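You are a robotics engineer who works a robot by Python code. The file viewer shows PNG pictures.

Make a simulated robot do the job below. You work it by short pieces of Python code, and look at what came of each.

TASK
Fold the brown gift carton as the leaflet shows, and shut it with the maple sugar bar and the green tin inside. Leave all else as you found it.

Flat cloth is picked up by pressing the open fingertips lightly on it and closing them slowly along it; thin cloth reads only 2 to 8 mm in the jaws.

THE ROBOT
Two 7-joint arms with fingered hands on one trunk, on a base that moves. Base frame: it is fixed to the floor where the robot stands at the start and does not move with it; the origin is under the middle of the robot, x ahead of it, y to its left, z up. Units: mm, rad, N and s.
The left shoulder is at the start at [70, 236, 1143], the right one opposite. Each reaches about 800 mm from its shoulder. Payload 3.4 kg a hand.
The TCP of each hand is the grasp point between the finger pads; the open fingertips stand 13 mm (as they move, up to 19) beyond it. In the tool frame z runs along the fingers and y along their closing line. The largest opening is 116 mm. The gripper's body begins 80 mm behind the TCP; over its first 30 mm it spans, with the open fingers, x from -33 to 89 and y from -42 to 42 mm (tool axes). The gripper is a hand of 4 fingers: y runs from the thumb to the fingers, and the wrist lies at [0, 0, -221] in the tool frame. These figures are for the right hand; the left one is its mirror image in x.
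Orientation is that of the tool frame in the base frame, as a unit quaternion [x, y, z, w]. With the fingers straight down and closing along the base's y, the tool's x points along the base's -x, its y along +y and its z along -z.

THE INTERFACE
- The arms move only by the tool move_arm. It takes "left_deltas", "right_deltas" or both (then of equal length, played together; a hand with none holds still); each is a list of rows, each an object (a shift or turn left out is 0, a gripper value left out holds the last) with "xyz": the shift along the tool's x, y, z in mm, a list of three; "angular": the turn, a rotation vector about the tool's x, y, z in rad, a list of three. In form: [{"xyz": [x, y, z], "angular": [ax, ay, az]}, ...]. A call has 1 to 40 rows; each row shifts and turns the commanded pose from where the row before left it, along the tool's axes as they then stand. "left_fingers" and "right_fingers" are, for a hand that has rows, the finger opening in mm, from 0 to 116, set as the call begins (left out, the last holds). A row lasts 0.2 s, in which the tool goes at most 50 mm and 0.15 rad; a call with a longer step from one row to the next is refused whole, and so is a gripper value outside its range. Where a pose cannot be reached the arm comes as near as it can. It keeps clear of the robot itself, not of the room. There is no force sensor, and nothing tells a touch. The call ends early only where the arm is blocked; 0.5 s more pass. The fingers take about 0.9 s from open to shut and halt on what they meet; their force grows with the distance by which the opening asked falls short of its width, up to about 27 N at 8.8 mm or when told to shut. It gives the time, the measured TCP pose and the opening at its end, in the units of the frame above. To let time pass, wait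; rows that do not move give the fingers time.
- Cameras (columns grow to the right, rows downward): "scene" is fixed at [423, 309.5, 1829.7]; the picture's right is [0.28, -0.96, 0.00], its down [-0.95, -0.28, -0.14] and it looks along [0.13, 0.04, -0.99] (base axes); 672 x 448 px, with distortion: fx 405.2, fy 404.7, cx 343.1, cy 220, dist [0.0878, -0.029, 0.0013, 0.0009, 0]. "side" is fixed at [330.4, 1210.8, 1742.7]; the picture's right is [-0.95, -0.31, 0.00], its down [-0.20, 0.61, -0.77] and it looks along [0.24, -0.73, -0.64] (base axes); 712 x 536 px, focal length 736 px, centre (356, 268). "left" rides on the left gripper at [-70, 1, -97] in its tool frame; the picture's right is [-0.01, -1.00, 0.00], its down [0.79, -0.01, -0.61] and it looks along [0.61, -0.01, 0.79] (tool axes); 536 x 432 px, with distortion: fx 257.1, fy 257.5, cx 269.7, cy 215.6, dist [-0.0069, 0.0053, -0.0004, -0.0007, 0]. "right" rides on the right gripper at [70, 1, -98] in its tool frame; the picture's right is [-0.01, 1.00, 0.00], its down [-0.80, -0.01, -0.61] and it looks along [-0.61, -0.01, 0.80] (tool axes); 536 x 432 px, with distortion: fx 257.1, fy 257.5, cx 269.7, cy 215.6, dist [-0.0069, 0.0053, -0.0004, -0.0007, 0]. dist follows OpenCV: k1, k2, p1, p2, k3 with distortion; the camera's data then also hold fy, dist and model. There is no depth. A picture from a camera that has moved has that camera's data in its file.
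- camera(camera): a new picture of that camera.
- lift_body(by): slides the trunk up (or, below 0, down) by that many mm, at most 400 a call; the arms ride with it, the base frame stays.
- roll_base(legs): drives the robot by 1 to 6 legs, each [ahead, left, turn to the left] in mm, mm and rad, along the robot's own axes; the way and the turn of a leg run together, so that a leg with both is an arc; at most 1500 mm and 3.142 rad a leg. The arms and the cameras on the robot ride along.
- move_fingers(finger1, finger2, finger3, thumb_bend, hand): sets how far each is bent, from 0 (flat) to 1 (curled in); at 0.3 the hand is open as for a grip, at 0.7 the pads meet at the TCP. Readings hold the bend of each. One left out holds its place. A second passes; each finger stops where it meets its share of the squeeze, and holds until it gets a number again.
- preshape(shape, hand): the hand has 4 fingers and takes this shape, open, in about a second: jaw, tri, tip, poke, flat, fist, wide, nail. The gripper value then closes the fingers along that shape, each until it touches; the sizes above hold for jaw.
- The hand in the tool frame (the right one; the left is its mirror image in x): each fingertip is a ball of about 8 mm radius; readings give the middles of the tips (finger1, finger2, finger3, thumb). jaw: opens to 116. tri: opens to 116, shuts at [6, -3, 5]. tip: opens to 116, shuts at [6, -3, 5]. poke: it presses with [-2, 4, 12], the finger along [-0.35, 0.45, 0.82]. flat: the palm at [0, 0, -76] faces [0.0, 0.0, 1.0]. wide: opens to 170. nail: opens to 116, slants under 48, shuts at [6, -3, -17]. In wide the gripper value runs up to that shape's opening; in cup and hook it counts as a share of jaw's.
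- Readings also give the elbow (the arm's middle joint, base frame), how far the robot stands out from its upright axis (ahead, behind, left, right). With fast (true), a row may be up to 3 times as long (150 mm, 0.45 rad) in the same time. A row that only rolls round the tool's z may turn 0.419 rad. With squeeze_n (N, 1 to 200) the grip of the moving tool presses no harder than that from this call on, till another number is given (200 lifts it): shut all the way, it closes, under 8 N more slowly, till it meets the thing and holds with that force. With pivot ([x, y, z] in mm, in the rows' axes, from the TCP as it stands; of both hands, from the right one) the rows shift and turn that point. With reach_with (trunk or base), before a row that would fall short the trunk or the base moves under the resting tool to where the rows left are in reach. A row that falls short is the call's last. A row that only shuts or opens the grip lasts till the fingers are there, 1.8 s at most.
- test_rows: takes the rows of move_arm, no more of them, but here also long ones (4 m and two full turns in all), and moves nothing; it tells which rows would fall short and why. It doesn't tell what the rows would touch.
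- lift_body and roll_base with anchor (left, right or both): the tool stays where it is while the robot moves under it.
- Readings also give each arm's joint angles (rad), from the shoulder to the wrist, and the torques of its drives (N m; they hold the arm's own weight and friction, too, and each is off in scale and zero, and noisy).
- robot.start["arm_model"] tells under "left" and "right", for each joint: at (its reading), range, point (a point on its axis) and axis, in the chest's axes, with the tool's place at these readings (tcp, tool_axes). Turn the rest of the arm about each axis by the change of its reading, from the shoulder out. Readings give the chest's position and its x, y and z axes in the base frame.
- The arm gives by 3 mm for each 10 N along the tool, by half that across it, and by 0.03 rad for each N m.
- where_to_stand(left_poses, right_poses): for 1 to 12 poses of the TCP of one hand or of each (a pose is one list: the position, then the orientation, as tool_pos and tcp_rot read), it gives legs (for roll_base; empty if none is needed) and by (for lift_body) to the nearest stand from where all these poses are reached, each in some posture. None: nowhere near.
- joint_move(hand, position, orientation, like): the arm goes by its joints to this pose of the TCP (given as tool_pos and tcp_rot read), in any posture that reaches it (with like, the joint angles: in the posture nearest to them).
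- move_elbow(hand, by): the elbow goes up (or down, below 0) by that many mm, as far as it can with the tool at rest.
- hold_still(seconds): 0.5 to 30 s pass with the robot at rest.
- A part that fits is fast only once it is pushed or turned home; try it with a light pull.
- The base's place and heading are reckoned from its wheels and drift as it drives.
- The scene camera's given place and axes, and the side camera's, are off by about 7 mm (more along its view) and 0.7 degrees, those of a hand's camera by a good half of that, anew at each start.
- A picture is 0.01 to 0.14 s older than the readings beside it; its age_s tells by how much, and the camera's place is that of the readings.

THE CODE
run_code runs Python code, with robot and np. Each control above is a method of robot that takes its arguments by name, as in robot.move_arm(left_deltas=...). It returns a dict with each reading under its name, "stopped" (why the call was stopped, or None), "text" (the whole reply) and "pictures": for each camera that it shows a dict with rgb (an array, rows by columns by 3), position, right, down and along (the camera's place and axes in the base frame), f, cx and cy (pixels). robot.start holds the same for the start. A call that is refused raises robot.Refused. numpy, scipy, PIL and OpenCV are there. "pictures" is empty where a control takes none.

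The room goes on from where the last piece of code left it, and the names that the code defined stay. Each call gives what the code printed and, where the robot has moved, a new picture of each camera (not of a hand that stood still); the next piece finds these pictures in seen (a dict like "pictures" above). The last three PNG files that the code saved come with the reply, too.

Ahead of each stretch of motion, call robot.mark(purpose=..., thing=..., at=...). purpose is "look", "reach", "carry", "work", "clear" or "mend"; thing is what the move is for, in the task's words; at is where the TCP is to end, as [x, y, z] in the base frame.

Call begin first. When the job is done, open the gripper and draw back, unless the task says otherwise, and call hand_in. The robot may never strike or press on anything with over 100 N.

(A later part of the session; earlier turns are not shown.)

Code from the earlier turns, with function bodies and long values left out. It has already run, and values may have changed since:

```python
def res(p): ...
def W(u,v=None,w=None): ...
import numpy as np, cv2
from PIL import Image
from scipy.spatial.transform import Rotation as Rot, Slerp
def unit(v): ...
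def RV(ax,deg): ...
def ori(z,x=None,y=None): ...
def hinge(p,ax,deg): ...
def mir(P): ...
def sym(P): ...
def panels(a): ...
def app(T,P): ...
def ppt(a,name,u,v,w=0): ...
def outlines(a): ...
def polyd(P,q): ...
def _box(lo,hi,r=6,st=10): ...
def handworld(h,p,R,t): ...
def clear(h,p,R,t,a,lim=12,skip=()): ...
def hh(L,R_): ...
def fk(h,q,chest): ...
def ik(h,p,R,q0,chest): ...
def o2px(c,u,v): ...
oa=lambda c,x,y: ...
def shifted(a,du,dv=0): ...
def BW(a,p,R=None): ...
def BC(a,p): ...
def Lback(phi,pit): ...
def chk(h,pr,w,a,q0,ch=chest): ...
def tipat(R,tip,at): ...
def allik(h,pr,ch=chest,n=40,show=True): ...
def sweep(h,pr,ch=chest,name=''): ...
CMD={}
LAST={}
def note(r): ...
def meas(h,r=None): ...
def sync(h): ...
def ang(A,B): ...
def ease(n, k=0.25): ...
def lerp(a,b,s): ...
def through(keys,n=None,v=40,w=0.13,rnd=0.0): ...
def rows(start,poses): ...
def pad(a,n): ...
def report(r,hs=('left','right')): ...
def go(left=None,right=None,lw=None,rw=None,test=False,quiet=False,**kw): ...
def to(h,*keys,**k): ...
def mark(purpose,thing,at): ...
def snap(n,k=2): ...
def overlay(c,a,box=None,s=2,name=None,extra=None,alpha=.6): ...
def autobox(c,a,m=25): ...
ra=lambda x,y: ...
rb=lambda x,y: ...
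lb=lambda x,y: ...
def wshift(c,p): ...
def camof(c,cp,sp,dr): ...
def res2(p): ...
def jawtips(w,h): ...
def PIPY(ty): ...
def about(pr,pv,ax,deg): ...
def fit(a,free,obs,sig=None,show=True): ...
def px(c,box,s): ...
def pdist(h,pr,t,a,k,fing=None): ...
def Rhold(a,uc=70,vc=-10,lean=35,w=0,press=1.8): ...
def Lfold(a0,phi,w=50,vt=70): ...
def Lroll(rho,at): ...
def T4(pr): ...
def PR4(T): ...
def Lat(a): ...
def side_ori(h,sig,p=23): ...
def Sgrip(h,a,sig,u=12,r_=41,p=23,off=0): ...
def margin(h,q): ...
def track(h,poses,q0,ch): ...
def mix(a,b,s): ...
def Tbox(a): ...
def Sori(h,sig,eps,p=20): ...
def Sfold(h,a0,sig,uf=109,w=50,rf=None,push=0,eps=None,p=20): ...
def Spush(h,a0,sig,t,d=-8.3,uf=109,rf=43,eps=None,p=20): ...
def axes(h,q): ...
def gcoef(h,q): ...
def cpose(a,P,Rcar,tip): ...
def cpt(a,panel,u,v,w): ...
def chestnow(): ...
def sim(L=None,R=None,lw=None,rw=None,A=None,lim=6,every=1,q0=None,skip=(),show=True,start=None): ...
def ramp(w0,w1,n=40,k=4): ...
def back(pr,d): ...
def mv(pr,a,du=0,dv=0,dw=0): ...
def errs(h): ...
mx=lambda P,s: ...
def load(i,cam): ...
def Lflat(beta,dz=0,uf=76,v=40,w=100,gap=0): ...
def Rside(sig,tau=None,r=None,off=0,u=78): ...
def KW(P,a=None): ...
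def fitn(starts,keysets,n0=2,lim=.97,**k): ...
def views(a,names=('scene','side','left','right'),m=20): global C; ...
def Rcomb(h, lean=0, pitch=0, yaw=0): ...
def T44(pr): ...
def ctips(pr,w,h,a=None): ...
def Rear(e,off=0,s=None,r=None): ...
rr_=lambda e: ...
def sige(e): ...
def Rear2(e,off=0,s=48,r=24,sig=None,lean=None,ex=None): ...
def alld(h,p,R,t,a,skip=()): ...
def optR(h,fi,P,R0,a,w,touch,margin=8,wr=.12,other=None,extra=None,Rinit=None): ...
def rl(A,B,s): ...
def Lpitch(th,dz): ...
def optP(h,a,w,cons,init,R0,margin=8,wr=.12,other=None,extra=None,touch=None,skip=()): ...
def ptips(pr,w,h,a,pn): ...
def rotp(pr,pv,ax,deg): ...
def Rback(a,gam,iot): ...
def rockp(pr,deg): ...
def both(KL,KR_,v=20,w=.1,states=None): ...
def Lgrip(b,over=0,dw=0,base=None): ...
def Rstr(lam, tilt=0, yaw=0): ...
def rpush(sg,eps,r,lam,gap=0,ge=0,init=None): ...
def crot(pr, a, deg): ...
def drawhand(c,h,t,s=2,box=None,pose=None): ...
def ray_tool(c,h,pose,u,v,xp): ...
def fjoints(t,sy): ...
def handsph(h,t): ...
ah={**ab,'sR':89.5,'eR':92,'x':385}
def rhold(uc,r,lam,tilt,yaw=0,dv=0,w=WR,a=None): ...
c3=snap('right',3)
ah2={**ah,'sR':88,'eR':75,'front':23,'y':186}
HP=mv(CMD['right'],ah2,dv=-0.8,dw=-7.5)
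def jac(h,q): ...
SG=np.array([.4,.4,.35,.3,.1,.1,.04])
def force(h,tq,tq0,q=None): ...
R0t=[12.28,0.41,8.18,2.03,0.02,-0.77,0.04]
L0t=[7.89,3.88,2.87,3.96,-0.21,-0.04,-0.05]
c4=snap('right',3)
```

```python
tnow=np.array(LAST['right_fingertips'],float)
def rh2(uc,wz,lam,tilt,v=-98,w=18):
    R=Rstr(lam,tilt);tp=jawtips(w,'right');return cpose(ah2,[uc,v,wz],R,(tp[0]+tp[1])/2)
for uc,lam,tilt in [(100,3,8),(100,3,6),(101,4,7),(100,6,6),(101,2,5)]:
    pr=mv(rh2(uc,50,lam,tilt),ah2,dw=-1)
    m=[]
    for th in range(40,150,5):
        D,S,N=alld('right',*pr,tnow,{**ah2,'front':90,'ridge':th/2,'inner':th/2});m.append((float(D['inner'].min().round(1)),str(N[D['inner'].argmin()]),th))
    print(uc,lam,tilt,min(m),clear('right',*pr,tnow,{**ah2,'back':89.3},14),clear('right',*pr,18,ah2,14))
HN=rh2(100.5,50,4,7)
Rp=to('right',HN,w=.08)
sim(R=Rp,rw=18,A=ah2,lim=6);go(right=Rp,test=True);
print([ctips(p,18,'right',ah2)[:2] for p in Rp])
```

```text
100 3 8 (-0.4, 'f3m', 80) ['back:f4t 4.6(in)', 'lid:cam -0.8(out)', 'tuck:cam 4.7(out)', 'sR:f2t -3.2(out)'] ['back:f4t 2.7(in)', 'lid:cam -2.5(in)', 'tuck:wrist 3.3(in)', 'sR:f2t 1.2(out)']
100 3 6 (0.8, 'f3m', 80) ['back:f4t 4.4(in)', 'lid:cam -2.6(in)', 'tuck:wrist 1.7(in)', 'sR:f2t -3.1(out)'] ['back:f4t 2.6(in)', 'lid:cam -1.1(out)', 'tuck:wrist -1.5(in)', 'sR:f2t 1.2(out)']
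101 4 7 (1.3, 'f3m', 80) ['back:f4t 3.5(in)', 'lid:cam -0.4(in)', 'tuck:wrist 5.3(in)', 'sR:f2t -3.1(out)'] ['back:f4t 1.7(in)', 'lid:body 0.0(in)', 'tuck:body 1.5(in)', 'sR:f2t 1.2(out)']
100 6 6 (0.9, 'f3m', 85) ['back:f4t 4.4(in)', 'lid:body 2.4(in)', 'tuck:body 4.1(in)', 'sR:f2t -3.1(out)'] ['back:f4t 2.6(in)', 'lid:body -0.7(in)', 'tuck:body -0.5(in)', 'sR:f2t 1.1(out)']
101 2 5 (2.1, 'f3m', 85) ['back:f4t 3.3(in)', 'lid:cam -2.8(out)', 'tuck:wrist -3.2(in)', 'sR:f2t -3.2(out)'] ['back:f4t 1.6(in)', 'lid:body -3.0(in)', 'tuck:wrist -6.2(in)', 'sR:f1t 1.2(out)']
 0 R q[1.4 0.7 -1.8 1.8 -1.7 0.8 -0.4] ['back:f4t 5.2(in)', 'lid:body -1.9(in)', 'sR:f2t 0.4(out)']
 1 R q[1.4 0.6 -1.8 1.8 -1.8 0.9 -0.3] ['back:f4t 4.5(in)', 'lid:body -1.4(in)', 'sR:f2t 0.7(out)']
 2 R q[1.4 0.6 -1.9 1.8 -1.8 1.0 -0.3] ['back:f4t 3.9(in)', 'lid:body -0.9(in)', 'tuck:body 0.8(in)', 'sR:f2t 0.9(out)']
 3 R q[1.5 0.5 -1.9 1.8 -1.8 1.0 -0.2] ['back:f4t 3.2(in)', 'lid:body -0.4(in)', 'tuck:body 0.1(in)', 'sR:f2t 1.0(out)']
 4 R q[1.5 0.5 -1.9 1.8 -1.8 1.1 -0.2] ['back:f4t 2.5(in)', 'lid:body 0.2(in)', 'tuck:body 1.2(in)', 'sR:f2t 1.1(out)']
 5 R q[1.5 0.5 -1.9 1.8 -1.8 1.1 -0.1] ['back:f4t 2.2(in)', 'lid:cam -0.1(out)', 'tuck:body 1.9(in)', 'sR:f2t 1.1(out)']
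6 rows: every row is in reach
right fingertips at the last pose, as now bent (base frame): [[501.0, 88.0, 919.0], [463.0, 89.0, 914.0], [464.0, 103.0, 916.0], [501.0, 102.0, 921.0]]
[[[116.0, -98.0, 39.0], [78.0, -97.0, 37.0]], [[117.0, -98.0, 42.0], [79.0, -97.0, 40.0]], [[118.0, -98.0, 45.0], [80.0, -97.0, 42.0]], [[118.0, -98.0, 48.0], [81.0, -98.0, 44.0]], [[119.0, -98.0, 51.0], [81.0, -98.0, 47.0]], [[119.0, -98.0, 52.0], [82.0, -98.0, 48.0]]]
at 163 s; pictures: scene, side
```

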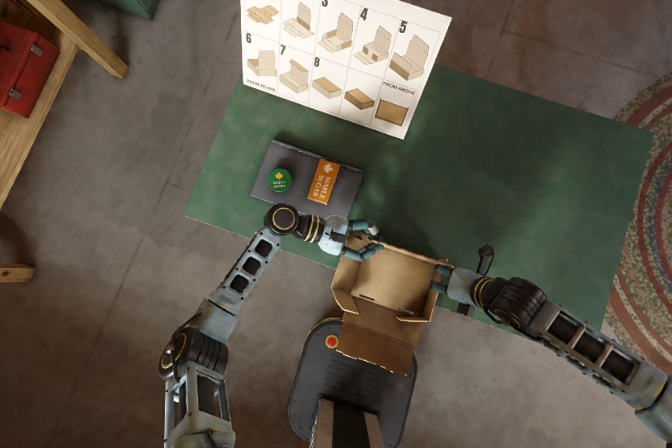

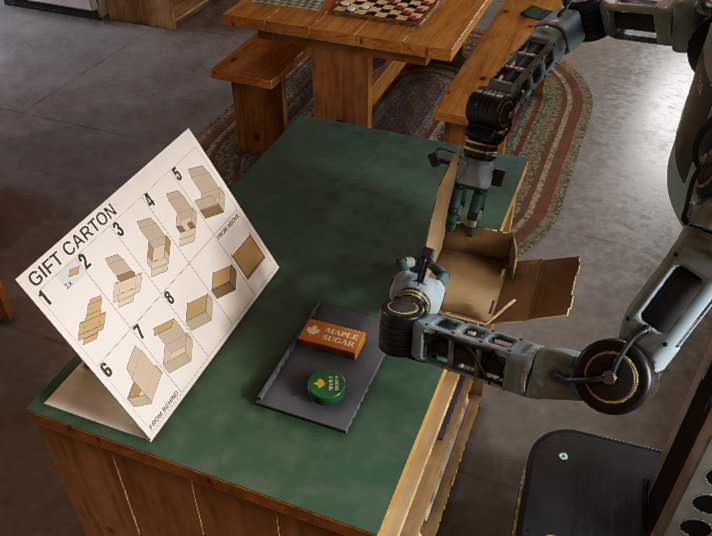

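```python
HN=rh2(100,50,6,7,v=-97.5)
mark('mend','right side wall, upright hold',HN[0])
go(right=to('right',mv(CMD['right'],ah2,dw=5,dv=.5),HN,w=.09,v=6),rw=18)
c5=snap('right',3)
Image.fromarray(np.hstack([overlay(x,None,(205,70,385,350),4) for x in (c4,c5)])).save('c.png')
views(ah2)
print(force('right',LAST['right_joint torques'],R0t),force('left',LAST['left_joint torques'],L0t))
```

```text
t 164.6 stopped None
left [508.4 249.4 921.8] err (array([0.3 , 1.07, 1.06]), array([-0.24,  0.08,  0.11])) w 3.6 q [0.298, 0.569, -0.468, 1.363, 1.932, -1.232, -0.195] tq [8.58, 2.85, 2.23, 4.65, 0.03, -0.22, 0.04] 
   tips [[-18.7, 14.8, 3.2], [19.2, 12.0, 2.3], [19.3, 0.2, 0.7], [-19.1, 2.7, 1.2]] bend [0.66, 0.68, 0.74, 0.72] elbow [204.5, 519.3, 1052.4]
right [482.  101.6 920.1] err (array([-0.09, -0.54,  0.39]), array([ 0.19, -0.16,  0.02])) w 16.2 q [1.478, 0.503, -1.883, 1.817, -1.861, 1.122, -0.136] tq [13.94, -1.36, 9.16, 1.54, -0.2, -0.72, 0.05] 
   tips [[19.0, 13.6, 2.4], [-18.8, 13.8, 1.9], [-19.1, -7.7, 1.3], [18.9, -9.7, 1.6]] bend [0.66, 0.66, 0.71, 0.66] elbow [361.0, -195.2, 1240.9]
scene (311, 207, 477, 395) 4.149
side (381, 124, 601, 342) 3.545
(array([1.2, 2.2, 2.5]), array([-556.,   61.,  -73.]), array([ 0.4, -1.2, -0.2, -0.4,  0. ,  0.1,  0. ])) (array([ 0. , -2.3,  1.1]), array([ 130.,  130., -107.]), array([ 0.4,  0.1, -0.2, -0.1, -0. , -0. ,  0. ]))
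at 165 s; pictures: scene, right, side, c.png, a.png, b.png
```

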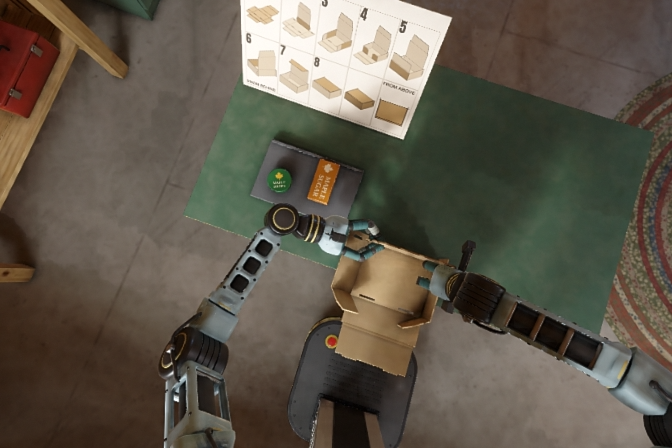

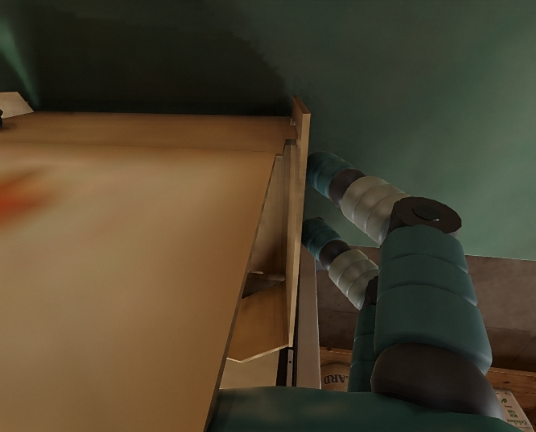

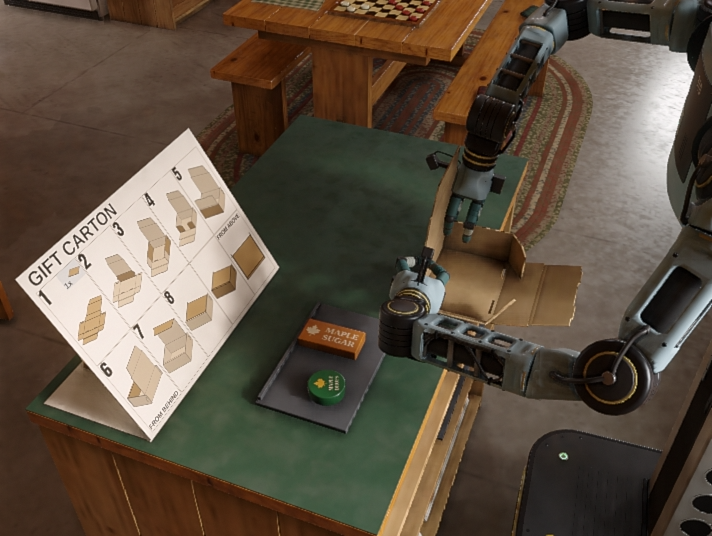

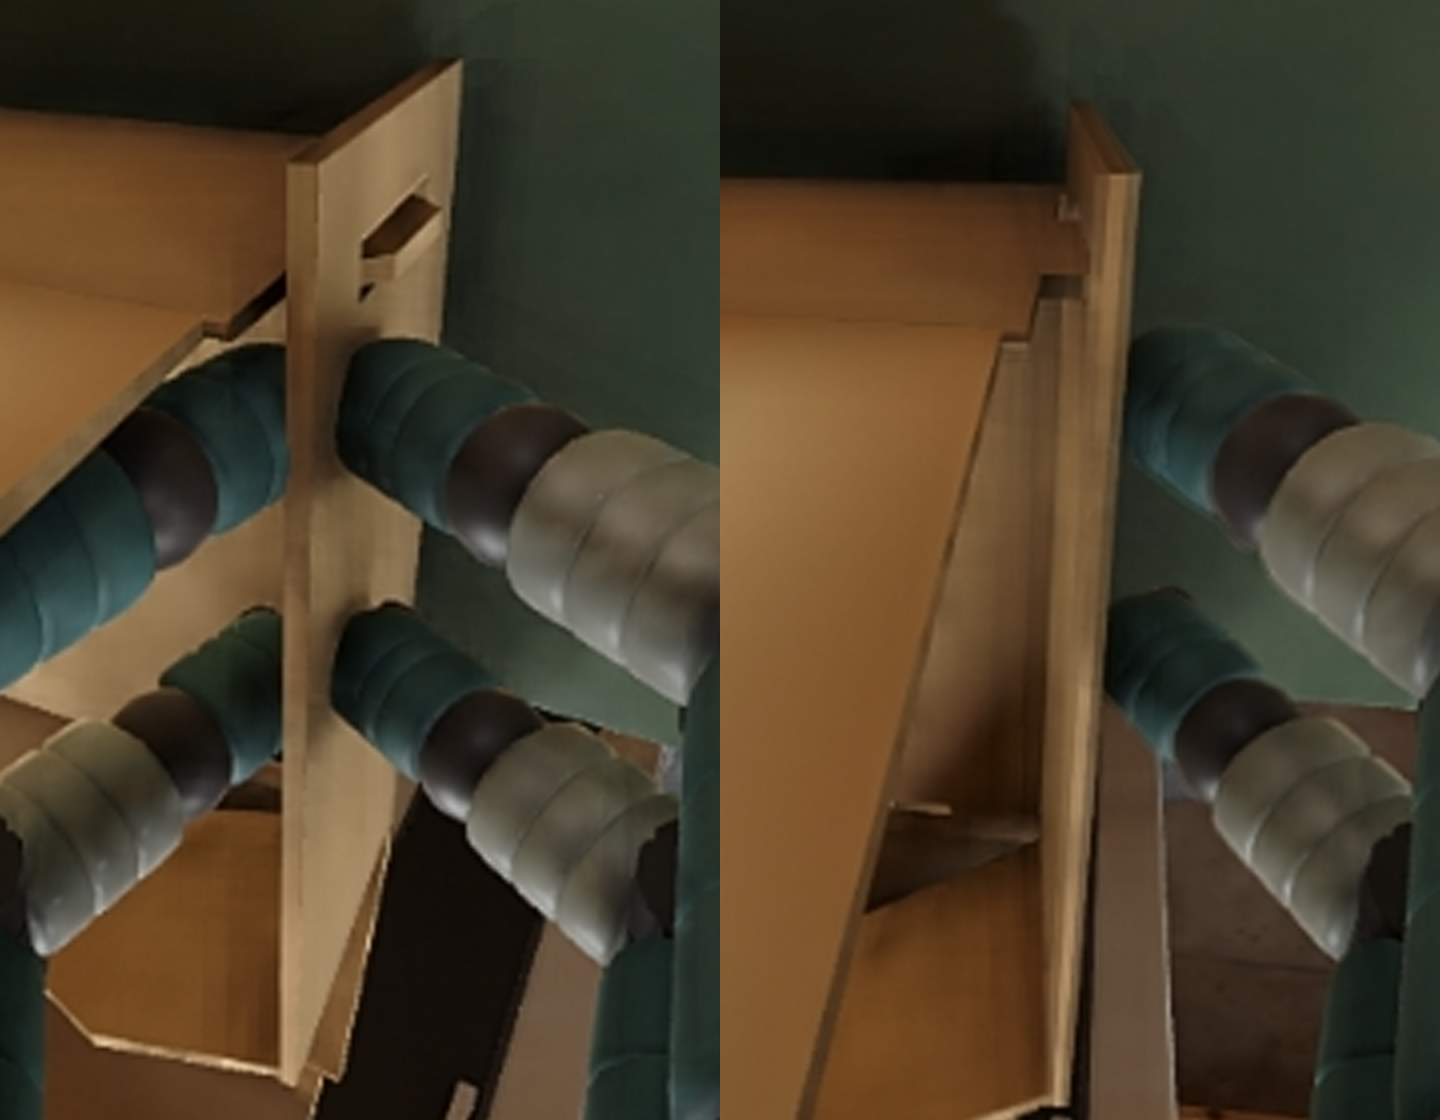

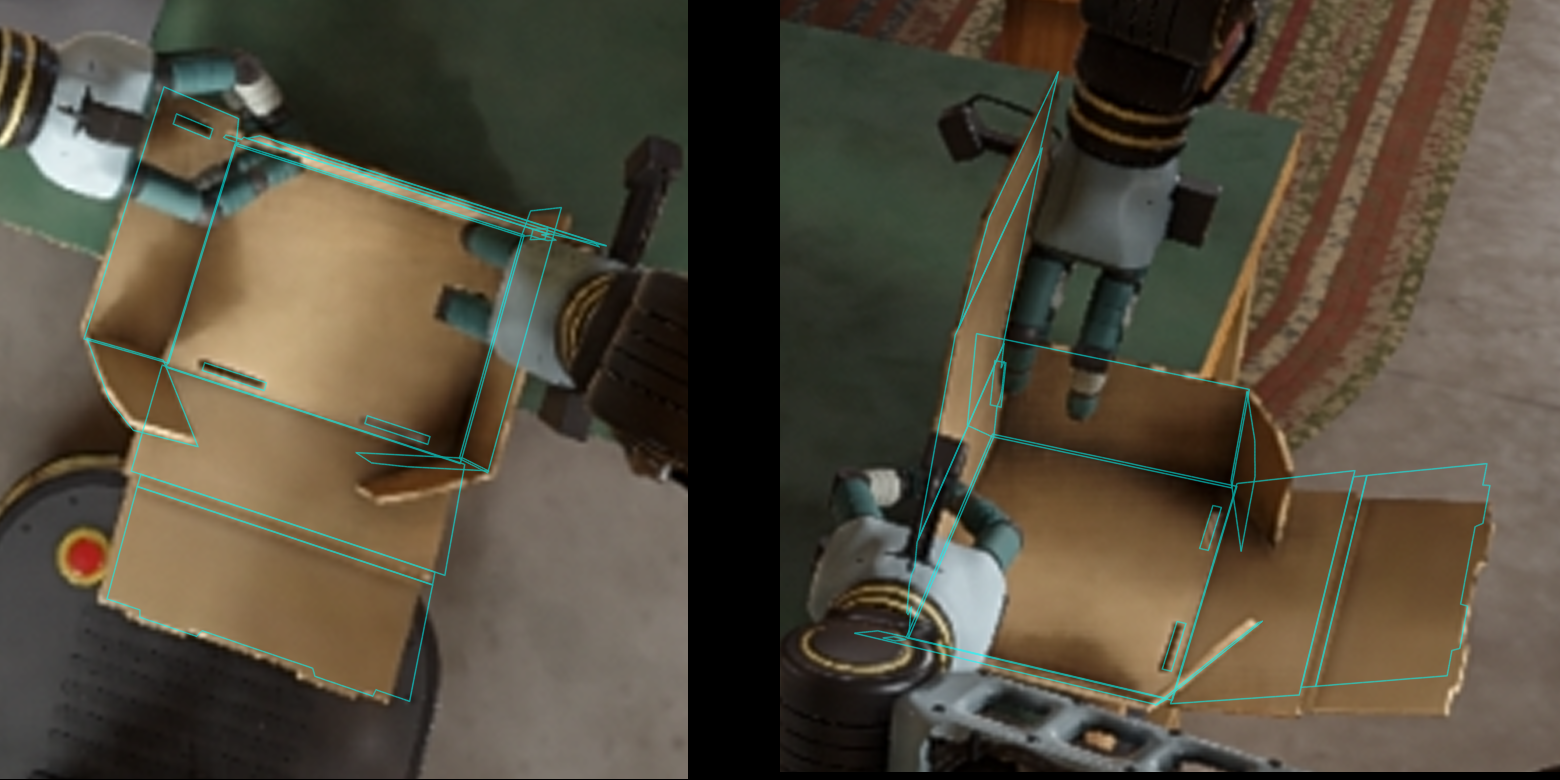

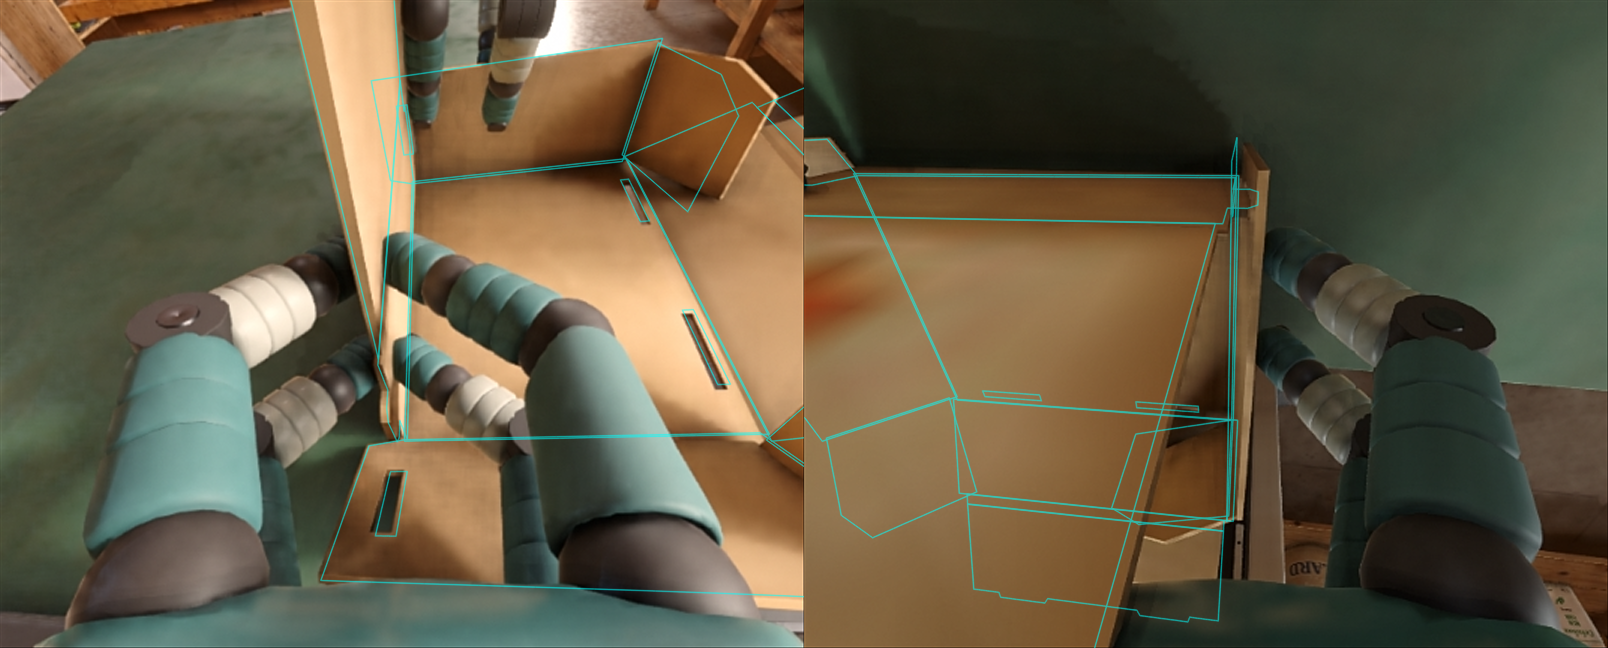

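```python
R1t=list(LAST['right_joint torques'])
p1_=mv(CMD['right'],ah2,dw=-2.5);p2_=mv(CMD['right'],ah2,dw=-9)
mark('work','right side wall, held on the tab',p2_[0])
Rp=[CMD['right']]*3+through([CMD['right'],p1_],n=4)+through([p1_,p2_],n=3)
go(right=Rp,rw=0)
c6=snap('right',3)
Image.fromarray(np.hstack([overlay(x,None,(205,70,385,370),3.5) for x in (c5,c6)])).save('c.png')
ah3={**ah2,'front':12,'eR':56,'sR':85}
views(ah3)
print(force('right',LAST['right_joint torques'],R1t),force('left',LAST['left_joint torques'],L0t))
```

```text
t 167.2 stopped None
left [508.2 248.6 921.5] err (array([0.1 , 0.27, 0.76]), array([-0.1 , -0.02,  0.4 ])) w 3.8 q [0.3, 0.569, -0.469, 1.36, 1.93, -1.232, -0.195] tq [8.05, 1.83, 1.74, 5.07, 0.22, -0.69, -0.04] 
   tips [[-18.7, 14.8, 3.2], [19.2, 12.0, 2.3], [19.3, 0.2, 0.7], [-19.1, 2.7, 1.2]] bend [0.66, 0.68, 0.74, 0.72] elbow [207.1, 519.2, 1053.9]
right [481.1 100.5 918.5] err (array([-0.99, -1.64,  7.79]), array([-0.04, -0.25, -0.23])) w 4.4 q [1.471, 0.497, -1.885, 1.806, -1.868, 1.119, -0.138] tq [8.88, -2.69, 5.5, 1.45, 0.02, -1.71, -0.01] 
   tips [[18.4, 10.8, 2.7], [-18.8, 11.0, 3.2], [-19.1, -2.0, 2.2], [18.0, -0.9, 0.7]] bend [0.68, 0.69, 0.73, 0.76] elbow [361.4, -194.1, 1238.4]
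scene (311, 207, 477, 396) 4.127
side (381, 124, 602, 346) 3.514
(array([  1.8,   5.3, -15.9]), array([161.,   9.,  80.]), array([ 0.2,  0.3, -0.2,  0.1,  0. , -0. , -0. ])) (array([-1.8, -3.5,  1.4]), array([  29.,   59., -146.]), array([ 0.3, -0.2,  0. , -0.2, -0. , -0. ,  0. ]))
at 167 s; pictures: scene, right, side, c.png, a.png, b.png
```

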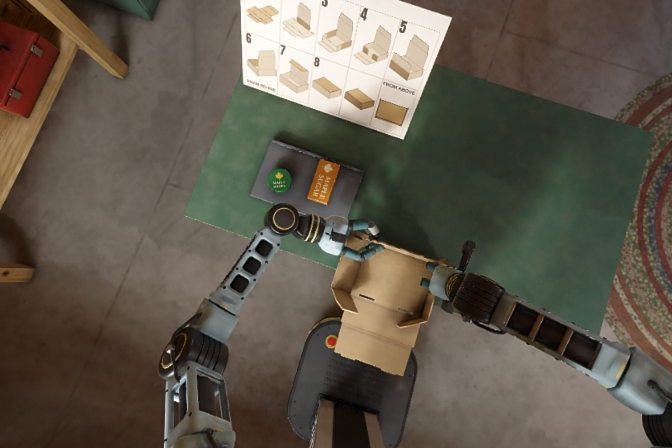

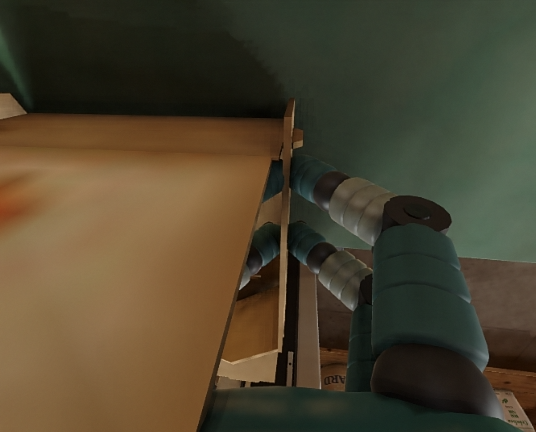

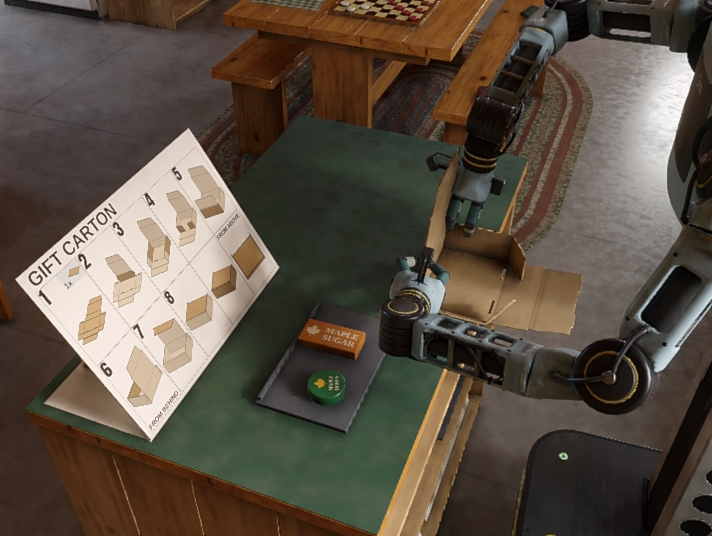

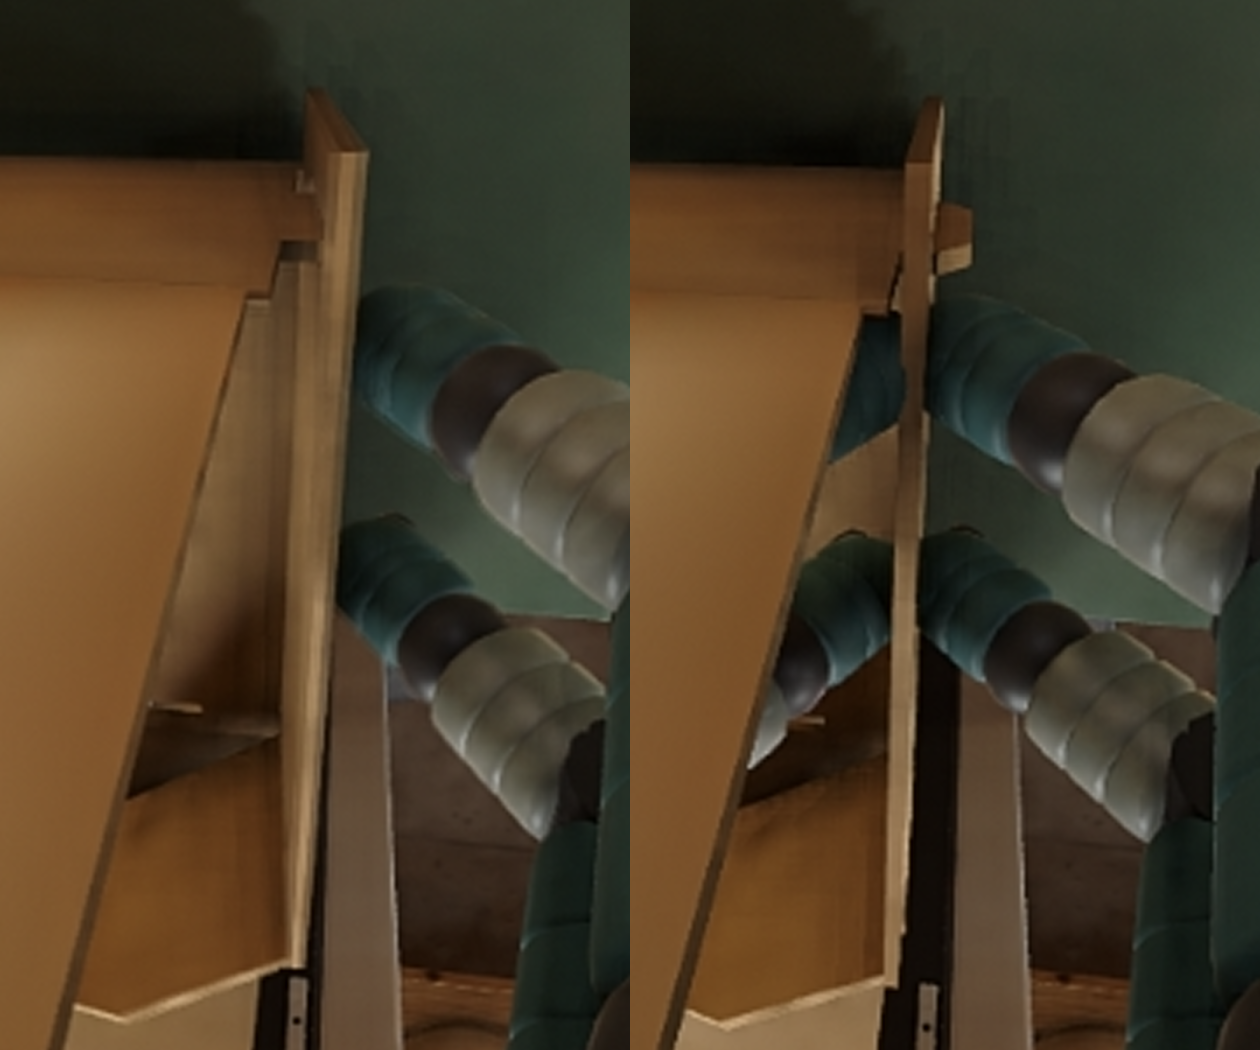

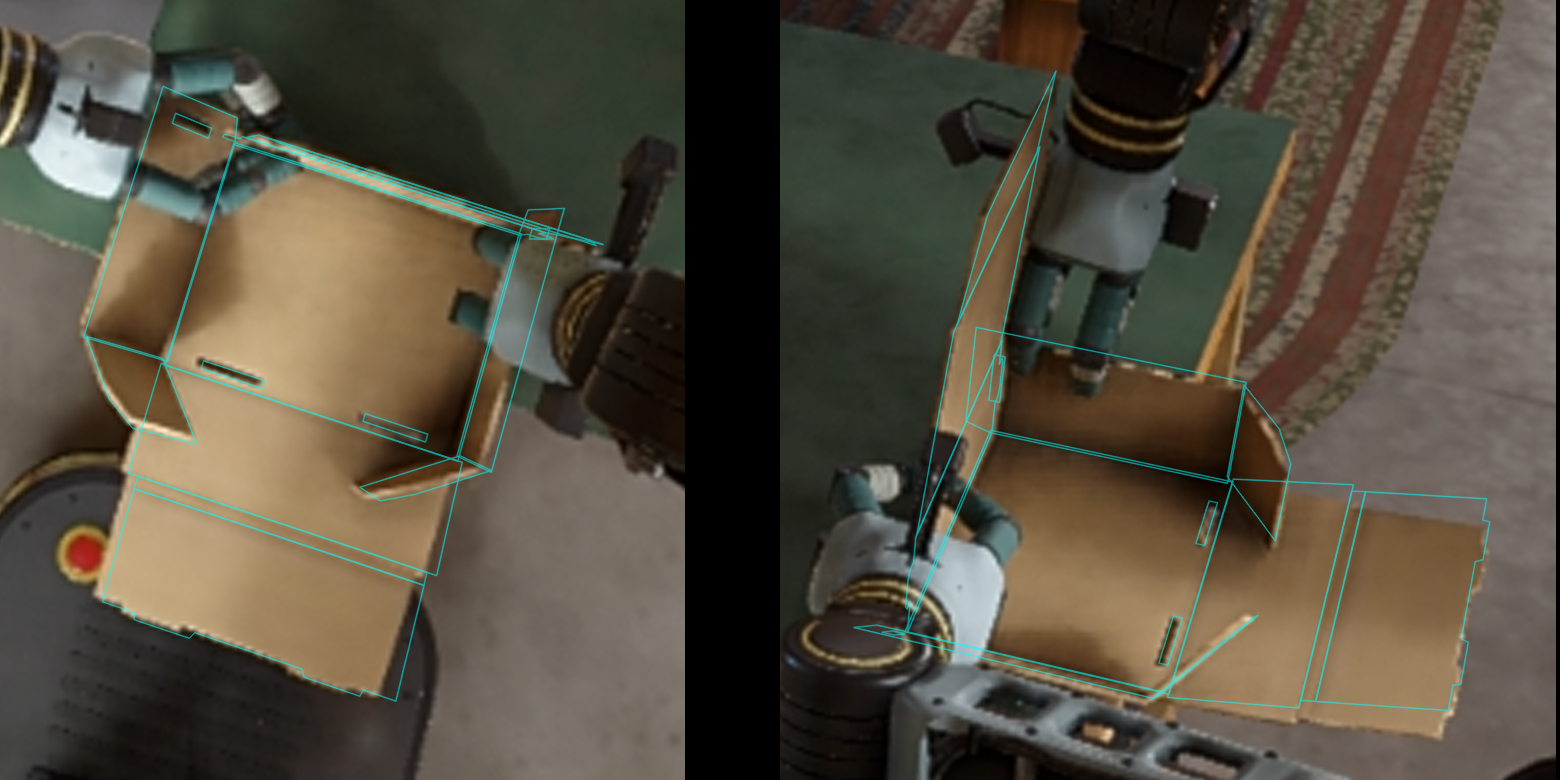

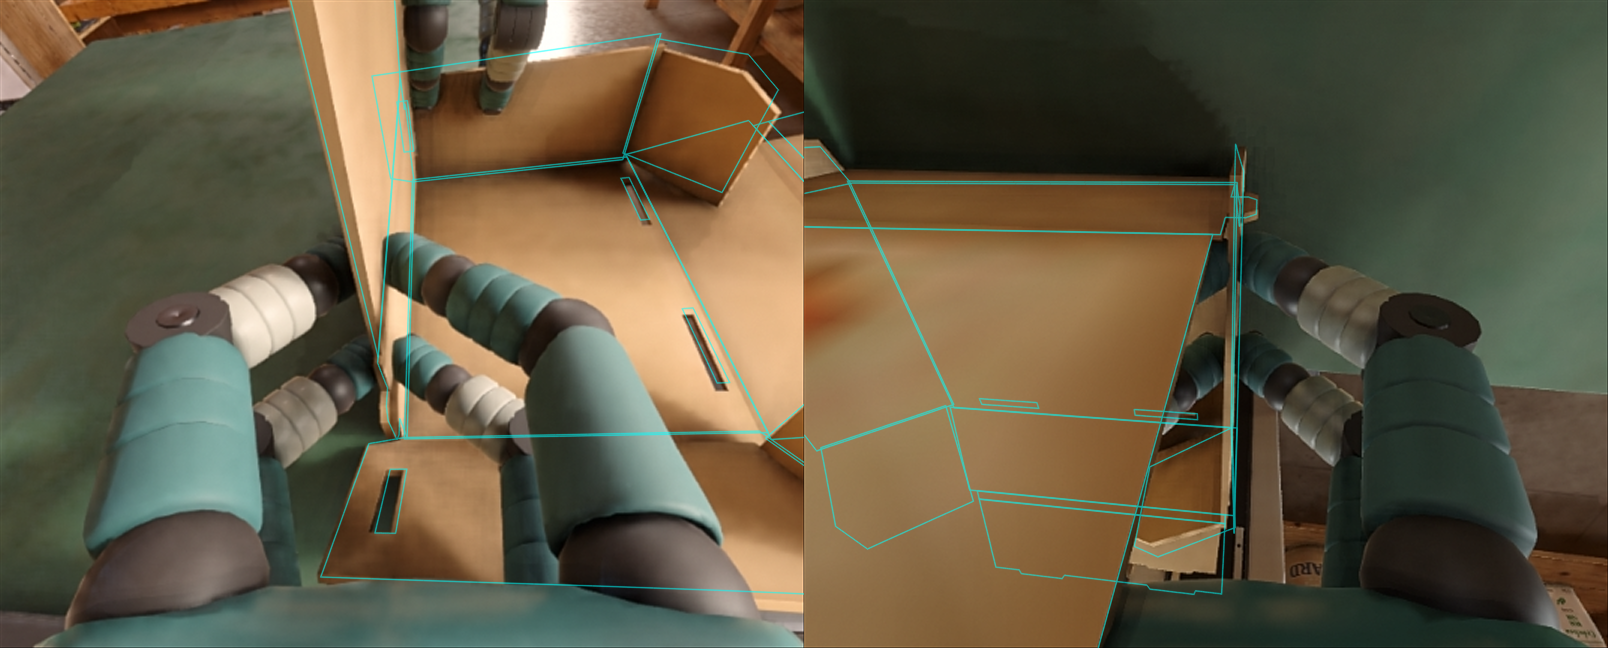

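```python
tq0=(list(LAST['right_joint torques']),list(LAST['left_joint torques']))
r=note(robot.hold_still(seconds=30));report(r)
print(force('right',LAST['right_joint torques'],R1t),force('left',LAST['left_joint torques'],L0t))
ah3={**ah2,'front':4,'eR':57,'sR':90.5}
views(ah3)
```

```text
t 197.2 stopped None
left [508.  250.1 921.5] err (array([-0.1 ,  1.77,  0.76]), array([-0.14,  0.06,  0.23])) w 3.5 q [0.3, 0.569, -0.469, 1.361, 1.93, -1.232, -0.195] tq [8.29, 1.94, 2.1, 5.37, 0.3, -0.29, -0.01] 
   tips [[-18.7, 14.8, 3.2], [19.2, 12.0, 2.3], [19.3, 0.2, 0.7], [-19.1, 2.7, 1.2]] bend [0.66, 0.68, 0.74, 0.72] elbow [202.4, 519.6, 1054.7]
right [482.4 101.7 917.9] err (array([ 0.31, -0.44,  7.19]), array([-0.15, -0.25, -0.24])) w 4.2 q [1.47, 0.496, -1.885, 1.803, -1.866, 1.119, -0.138] tq [8.66, -1.95, 4.28, 1.75, 0.11, -1.14, -0.05] 
   tips [[18.4, 10.8, 2.7], [-18.8, 11.0, 3.2], [-19.1, -2.0, 2.2], [19.1, -1.6, 1.6]] bend [0.69, 0.69, 0.73, 0.75] elbow [362.7, -195.1, 1239.0]
(array([  0.1,   2.7, -15.8]), array([ 177., -121.,  113.]), array([ 0.4,  0.3, -0.4,  0.2, -0. , -0.1,  0. ])) (array([-0.8, -3.9,  1.7]), array([65., 45., -7.]), array([ 0.,  0., -0.,  0., -0., -0.,  0.]))
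scene (311, 207, 477, 395) 4.149
side (381, 124, 602, 354) 3.391
at 197 s; pictures: scene, side, a.png, b.png
```

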